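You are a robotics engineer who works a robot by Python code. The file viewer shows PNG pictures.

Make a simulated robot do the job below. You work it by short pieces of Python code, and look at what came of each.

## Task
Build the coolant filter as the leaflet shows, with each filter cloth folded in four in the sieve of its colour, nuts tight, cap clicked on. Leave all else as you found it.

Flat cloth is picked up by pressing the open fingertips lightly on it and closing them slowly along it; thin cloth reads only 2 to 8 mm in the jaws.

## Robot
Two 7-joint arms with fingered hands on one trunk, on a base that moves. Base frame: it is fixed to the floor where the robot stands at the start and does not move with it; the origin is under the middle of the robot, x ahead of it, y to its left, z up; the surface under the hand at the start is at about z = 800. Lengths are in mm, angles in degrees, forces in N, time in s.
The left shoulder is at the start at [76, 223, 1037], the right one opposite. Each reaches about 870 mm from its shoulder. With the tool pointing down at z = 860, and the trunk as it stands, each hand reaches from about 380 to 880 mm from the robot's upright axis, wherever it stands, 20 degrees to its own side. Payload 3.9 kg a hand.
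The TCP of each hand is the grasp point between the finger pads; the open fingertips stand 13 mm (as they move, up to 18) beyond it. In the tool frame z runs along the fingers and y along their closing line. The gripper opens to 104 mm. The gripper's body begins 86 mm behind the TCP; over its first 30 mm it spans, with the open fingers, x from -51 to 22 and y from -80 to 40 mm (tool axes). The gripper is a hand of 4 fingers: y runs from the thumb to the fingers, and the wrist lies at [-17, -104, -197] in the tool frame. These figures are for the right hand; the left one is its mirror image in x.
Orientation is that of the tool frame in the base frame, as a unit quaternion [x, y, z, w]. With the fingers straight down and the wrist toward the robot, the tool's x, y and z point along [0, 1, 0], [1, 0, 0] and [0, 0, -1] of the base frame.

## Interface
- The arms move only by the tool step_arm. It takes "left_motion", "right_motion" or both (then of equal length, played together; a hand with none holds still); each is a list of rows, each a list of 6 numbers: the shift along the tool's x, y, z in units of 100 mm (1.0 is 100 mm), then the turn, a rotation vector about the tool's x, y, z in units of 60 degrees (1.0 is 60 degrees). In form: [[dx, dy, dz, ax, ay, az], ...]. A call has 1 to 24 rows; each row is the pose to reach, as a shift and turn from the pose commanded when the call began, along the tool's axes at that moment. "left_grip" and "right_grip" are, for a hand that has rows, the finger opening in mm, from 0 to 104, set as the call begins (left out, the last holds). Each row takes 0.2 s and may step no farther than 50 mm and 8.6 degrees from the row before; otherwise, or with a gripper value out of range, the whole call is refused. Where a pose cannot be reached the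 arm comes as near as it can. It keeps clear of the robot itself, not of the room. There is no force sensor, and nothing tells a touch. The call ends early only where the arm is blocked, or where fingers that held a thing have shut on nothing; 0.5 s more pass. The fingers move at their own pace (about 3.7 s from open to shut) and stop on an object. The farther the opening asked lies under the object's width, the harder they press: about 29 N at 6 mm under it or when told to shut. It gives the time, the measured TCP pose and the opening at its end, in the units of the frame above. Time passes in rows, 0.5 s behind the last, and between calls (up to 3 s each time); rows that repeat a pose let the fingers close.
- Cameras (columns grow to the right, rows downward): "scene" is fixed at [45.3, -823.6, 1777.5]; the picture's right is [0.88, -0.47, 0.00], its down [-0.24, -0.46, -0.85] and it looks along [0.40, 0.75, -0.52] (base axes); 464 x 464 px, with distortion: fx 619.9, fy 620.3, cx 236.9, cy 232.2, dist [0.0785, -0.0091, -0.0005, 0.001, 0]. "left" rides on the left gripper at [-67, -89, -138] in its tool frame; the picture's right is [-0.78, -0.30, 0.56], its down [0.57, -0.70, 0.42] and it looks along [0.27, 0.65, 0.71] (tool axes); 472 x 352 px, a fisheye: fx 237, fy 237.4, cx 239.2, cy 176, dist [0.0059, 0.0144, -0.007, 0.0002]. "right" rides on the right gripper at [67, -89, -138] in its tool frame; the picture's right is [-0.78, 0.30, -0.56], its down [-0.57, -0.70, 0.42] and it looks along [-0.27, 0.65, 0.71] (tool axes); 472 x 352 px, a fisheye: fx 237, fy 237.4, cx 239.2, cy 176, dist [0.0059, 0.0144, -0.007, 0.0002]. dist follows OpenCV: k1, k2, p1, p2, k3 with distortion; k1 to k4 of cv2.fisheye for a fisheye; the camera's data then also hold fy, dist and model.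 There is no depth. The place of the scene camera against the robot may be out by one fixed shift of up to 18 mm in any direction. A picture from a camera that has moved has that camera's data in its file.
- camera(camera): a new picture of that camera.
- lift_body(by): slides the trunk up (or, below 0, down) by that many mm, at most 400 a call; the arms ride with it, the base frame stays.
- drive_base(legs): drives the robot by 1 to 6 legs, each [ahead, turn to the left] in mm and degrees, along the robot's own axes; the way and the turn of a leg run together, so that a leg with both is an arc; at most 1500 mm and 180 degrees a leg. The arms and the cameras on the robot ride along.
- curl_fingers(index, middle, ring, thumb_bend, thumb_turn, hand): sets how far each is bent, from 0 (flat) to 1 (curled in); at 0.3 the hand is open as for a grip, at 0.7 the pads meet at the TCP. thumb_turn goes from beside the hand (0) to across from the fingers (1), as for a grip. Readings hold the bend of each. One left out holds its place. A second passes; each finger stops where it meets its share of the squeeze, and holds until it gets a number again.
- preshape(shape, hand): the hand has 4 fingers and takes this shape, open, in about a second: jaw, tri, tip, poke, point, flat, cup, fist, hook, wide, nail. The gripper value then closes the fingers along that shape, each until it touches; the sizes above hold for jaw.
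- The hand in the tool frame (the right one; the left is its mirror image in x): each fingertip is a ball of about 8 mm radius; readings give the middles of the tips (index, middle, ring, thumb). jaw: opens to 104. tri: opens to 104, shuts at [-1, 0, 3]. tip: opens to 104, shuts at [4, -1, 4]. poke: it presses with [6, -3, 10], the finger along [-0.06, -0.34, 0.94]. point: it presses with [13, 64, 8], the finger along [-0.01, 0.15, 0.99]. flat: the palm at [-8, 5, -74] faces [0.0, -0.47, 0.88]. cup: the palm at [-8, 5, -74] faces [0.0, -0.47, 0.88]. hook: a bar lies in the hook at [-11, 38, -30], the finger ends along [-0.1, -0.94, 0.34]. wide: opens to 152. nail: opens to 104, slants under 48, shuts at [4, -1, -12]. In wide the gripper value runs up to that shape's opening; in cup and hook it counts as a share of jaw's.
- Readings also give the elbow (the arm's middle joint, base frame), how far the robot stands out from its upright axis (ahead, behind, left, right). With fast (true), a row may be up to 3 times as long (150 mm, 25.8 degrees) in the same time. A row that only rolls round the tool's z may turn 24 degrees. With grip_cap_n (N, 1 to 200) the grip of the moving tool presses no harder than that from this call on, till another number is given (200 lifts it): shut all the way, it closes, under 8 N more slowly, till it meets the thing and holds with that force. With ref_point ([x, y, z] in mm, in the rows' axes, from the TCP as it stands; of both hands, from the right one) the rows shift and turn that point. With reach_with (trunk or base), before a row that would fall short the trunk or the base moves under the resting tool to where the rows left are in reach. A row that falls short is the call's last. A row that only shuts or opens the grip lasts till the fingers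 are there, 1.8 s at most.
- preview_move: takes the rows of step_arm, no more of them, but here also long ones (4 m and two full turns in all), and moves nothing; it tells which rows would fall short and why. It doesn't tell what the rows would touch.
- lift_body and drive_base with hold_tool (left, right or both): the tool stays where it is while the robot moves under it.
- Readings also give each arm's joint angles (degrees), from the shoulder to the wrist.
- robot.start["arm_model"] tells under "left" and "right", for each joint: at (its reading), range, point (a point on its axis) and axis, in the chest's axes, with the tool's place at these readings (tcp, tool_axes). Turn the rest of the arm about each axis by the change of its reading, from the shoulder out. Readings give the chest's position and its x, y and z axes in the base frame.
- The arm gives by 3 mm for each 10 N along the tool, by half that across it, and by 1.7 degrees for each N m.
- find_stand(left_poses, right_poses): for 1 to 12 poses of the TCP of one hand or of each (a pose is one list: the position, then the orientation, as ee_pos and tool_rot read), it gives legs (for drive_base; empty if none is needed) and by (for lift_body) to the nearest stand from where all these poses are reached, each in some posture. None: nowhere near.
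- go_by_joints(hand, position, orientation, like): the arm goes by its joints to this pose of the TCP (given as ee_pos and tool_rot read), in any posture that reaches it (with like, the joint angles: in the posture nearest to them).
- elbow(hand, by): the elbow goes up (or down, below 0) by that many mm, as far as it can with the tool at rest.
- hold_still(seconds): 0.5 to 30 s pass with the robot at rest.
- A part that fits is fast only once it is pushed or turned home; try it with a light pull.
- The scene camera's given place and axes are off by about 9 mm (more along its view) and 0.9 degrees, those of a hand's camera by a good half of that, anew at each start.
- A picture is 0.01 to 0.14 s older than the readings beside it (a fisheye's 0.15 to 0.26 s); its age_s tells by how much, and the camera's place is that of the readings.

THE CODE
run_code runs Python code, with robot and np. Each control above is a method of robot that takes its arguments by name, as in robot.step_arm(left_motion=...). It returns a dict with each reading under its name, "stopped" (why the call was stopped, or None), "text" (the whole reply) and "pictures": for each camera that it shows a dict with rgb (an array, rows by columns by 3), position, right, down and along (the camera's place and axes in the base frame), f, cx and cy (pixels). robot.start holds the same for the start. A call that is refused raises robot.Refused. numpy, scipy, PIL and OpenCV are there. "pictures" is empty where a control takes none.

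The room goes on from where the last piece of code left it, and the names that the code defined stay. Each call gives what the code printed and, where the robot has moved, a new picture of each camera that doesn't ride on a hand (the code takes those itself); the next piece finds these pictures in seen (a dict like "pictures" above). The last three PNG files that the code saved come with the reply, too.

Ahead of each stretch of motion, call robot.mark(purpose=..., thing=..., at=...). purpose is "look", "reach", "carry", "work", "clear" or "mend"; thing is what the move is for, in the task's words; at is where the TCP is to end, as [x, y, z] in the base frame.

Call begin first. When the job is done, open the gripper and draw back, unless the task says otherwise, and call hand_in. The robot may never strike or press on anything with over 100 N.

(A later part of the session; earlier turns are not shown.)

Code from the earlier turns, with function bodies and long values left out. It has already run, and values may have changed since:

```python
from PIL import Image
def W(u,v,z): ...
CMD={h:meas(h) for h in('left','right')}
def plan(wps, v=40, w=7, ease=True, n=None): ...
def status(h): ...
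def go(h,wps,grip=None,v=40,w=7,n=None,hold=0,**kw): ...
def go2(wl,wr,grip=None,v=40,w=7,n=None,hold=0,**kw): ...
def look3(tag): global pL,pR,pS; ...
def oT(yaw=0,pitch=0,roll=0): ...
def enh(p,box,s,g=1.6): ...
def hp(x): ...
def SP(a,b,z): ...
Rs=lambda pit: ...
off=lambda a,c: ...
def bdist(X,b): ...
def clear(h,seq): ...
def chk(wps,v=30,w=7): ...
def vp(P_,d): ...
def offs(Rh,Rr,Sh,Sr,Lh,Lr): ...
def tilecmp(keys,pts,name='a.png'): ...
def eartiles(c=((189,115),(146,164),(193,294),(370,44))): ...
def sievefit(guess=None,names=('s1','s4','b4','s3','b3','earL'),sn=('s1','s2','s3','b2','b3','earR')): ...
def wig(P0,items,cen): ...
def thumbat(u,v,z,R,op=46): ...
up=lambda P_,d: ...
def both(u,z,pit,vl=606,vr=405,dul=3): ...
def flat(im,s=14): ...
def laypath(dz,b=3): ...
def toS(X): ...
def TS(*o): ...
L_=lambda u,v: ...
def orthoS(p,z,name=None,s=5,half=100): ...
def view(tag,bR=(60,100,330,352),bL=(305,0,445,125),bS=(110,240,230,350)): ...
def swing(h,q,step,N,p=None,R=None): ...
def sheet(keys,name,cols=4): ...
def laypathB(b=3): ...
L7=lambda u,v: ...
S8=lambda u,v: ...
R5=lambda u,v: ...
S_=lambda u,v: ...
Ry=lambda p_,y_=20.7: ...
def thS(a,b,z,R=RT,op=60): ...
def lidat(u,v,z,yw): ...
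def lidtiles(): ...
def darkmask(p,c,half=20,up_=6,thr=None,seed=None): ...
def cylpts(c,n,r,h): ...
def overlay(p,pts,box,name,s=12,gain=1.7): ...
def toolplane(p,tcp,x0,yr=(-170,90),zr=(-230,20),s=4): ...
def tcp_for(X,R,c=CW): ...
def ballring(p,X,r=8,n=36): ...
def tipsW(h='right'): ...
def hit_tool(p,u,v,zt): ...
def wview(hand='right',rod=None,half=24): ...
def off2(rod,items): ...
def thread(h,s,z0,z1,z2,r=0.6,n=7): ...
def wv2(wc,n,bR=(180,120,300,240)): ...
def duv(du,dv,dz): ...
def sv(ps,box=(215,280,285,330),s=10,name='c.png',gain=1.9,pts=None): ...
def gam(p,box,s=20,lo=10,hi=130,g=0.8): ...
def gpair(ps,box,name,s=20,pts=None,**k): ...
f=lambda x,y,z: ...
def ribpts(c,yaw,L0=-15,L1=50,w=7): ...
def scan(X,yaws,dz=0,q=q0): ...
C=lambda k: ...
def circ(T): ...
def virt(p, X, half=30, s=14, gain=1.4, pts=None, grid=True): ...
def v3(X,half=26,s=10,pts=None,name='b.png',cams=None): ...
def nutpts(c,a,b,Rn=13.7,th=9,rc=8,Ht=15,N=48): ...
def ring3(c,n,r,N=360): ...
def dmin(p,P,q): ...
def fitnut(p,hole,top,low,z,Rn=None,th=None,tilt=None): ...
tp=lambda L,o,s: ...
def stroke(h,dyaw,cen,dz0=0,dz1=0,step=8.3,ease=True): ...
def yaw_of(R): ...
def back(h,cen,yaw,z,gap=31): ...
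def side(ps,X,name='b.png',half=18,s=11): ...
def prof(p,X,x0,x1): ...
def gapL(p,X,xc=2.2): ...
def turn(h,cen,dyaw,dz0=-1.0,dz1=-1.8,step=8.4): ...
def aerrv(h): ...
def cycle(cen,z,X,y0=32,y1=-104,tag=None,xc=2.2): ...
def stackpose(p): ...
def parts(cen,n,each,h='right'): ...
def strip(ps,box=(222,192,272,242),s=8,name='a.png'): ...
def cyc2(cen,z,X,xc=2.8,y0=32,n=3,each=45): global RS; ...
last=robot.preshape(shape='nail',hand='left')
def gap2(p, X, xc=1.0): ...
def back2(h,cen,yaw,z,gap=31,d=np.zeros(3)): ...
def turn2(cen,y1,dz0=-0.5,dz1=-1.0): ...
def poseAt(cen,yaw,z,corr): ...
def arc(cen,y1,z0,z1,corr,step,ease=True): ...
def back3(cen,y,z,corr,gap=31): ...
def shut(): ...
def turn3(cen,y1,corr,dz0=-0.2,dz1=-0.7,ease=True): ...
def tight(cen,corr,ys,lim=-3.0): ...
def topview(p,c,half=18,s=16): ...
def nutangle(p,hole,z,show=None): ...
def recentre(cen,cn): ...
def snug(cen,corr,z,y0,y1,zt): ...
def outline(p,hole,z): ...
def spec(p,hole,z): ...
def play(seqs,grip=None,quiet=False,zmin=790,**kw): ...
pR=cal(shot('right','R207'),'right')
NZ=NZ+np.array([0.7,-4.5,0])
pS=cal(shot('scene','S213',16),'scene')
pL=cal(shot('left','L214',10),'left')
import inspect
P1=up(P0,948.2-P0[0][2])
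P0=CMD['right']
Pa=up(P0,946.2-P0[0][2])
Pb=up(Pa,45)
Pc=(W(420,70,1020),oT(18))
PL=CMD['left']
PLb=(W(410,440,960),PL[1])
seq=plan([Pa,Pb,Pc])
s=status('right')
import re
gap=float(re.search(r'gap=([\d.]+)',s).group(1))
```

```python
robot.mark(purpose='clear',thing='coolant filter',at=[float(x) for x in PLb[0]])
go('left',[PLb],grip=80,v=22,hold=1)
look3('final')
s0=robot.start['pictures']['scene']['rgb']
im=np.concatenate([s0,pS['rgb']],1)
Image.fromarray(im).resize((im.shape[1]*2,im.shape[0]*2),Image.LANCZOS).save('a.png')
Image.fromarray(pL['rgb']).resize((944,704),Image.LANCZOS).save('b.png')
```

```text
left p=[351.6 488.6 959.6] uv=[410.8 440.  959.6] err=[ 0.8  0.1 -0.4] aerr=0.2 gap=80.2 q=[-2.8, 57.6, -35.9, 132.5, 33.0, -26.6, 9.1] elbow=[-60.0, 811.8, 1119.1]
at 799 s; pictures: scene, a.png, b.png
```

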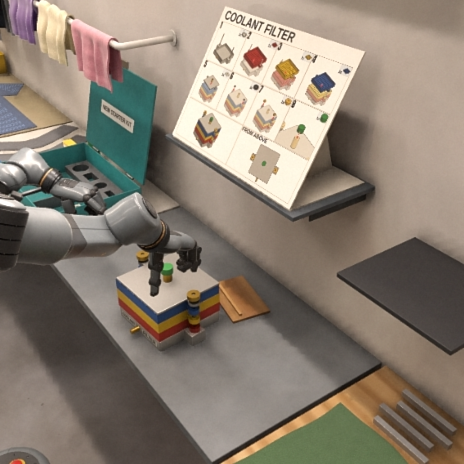

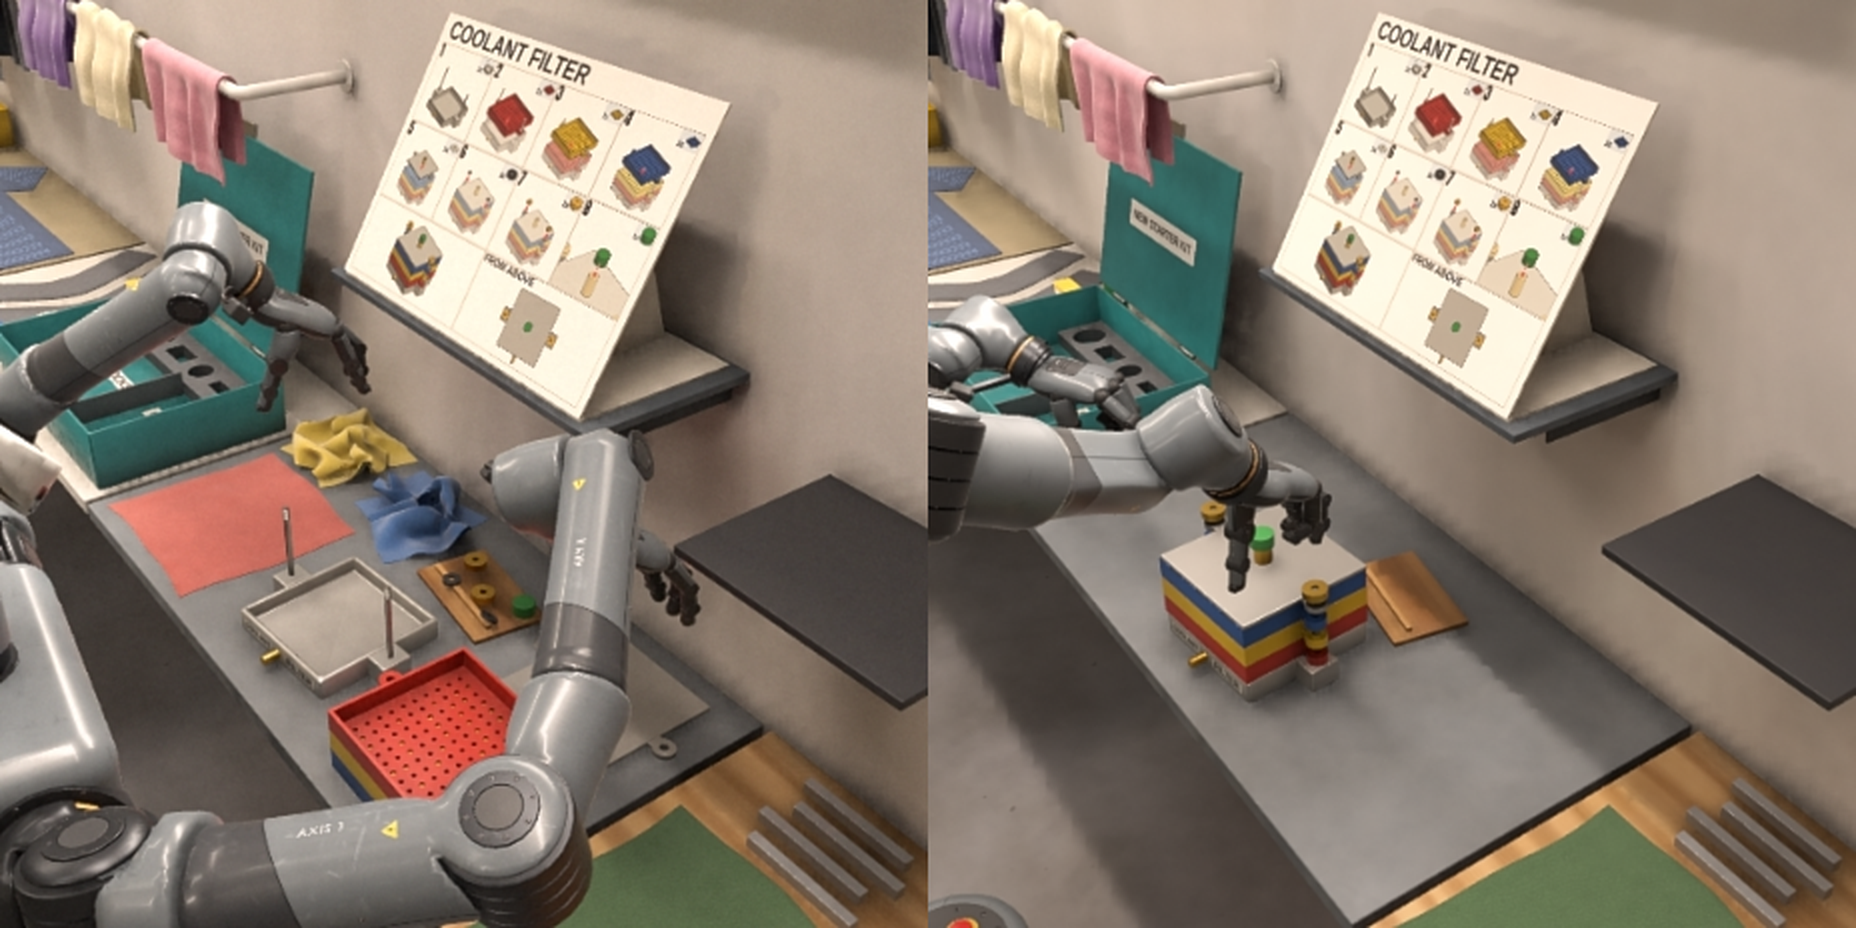

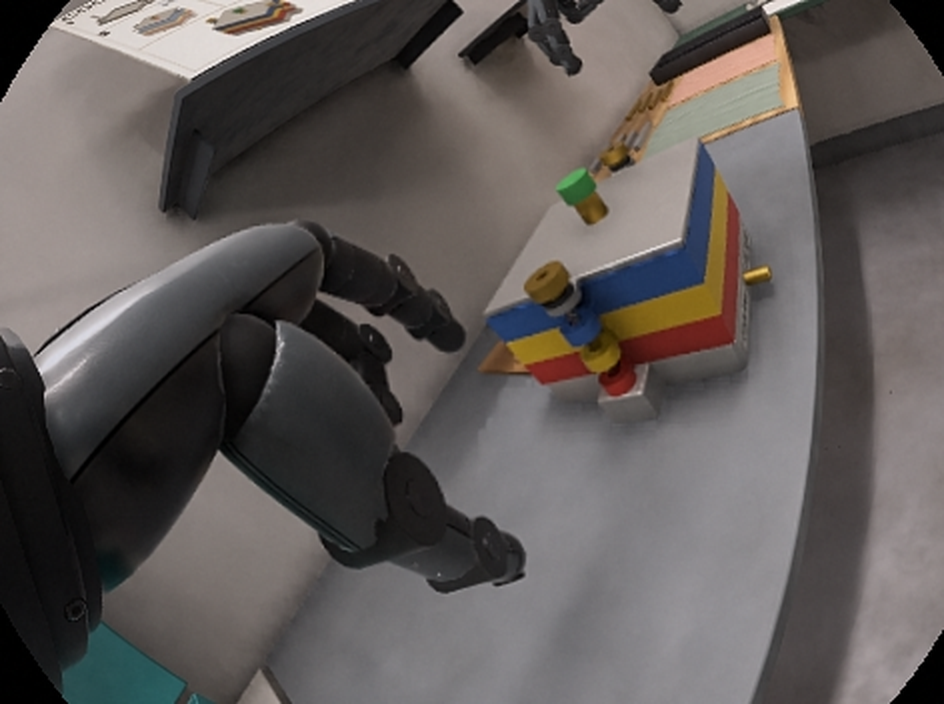

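Request:
hand_in()

```text
Handed in.
```

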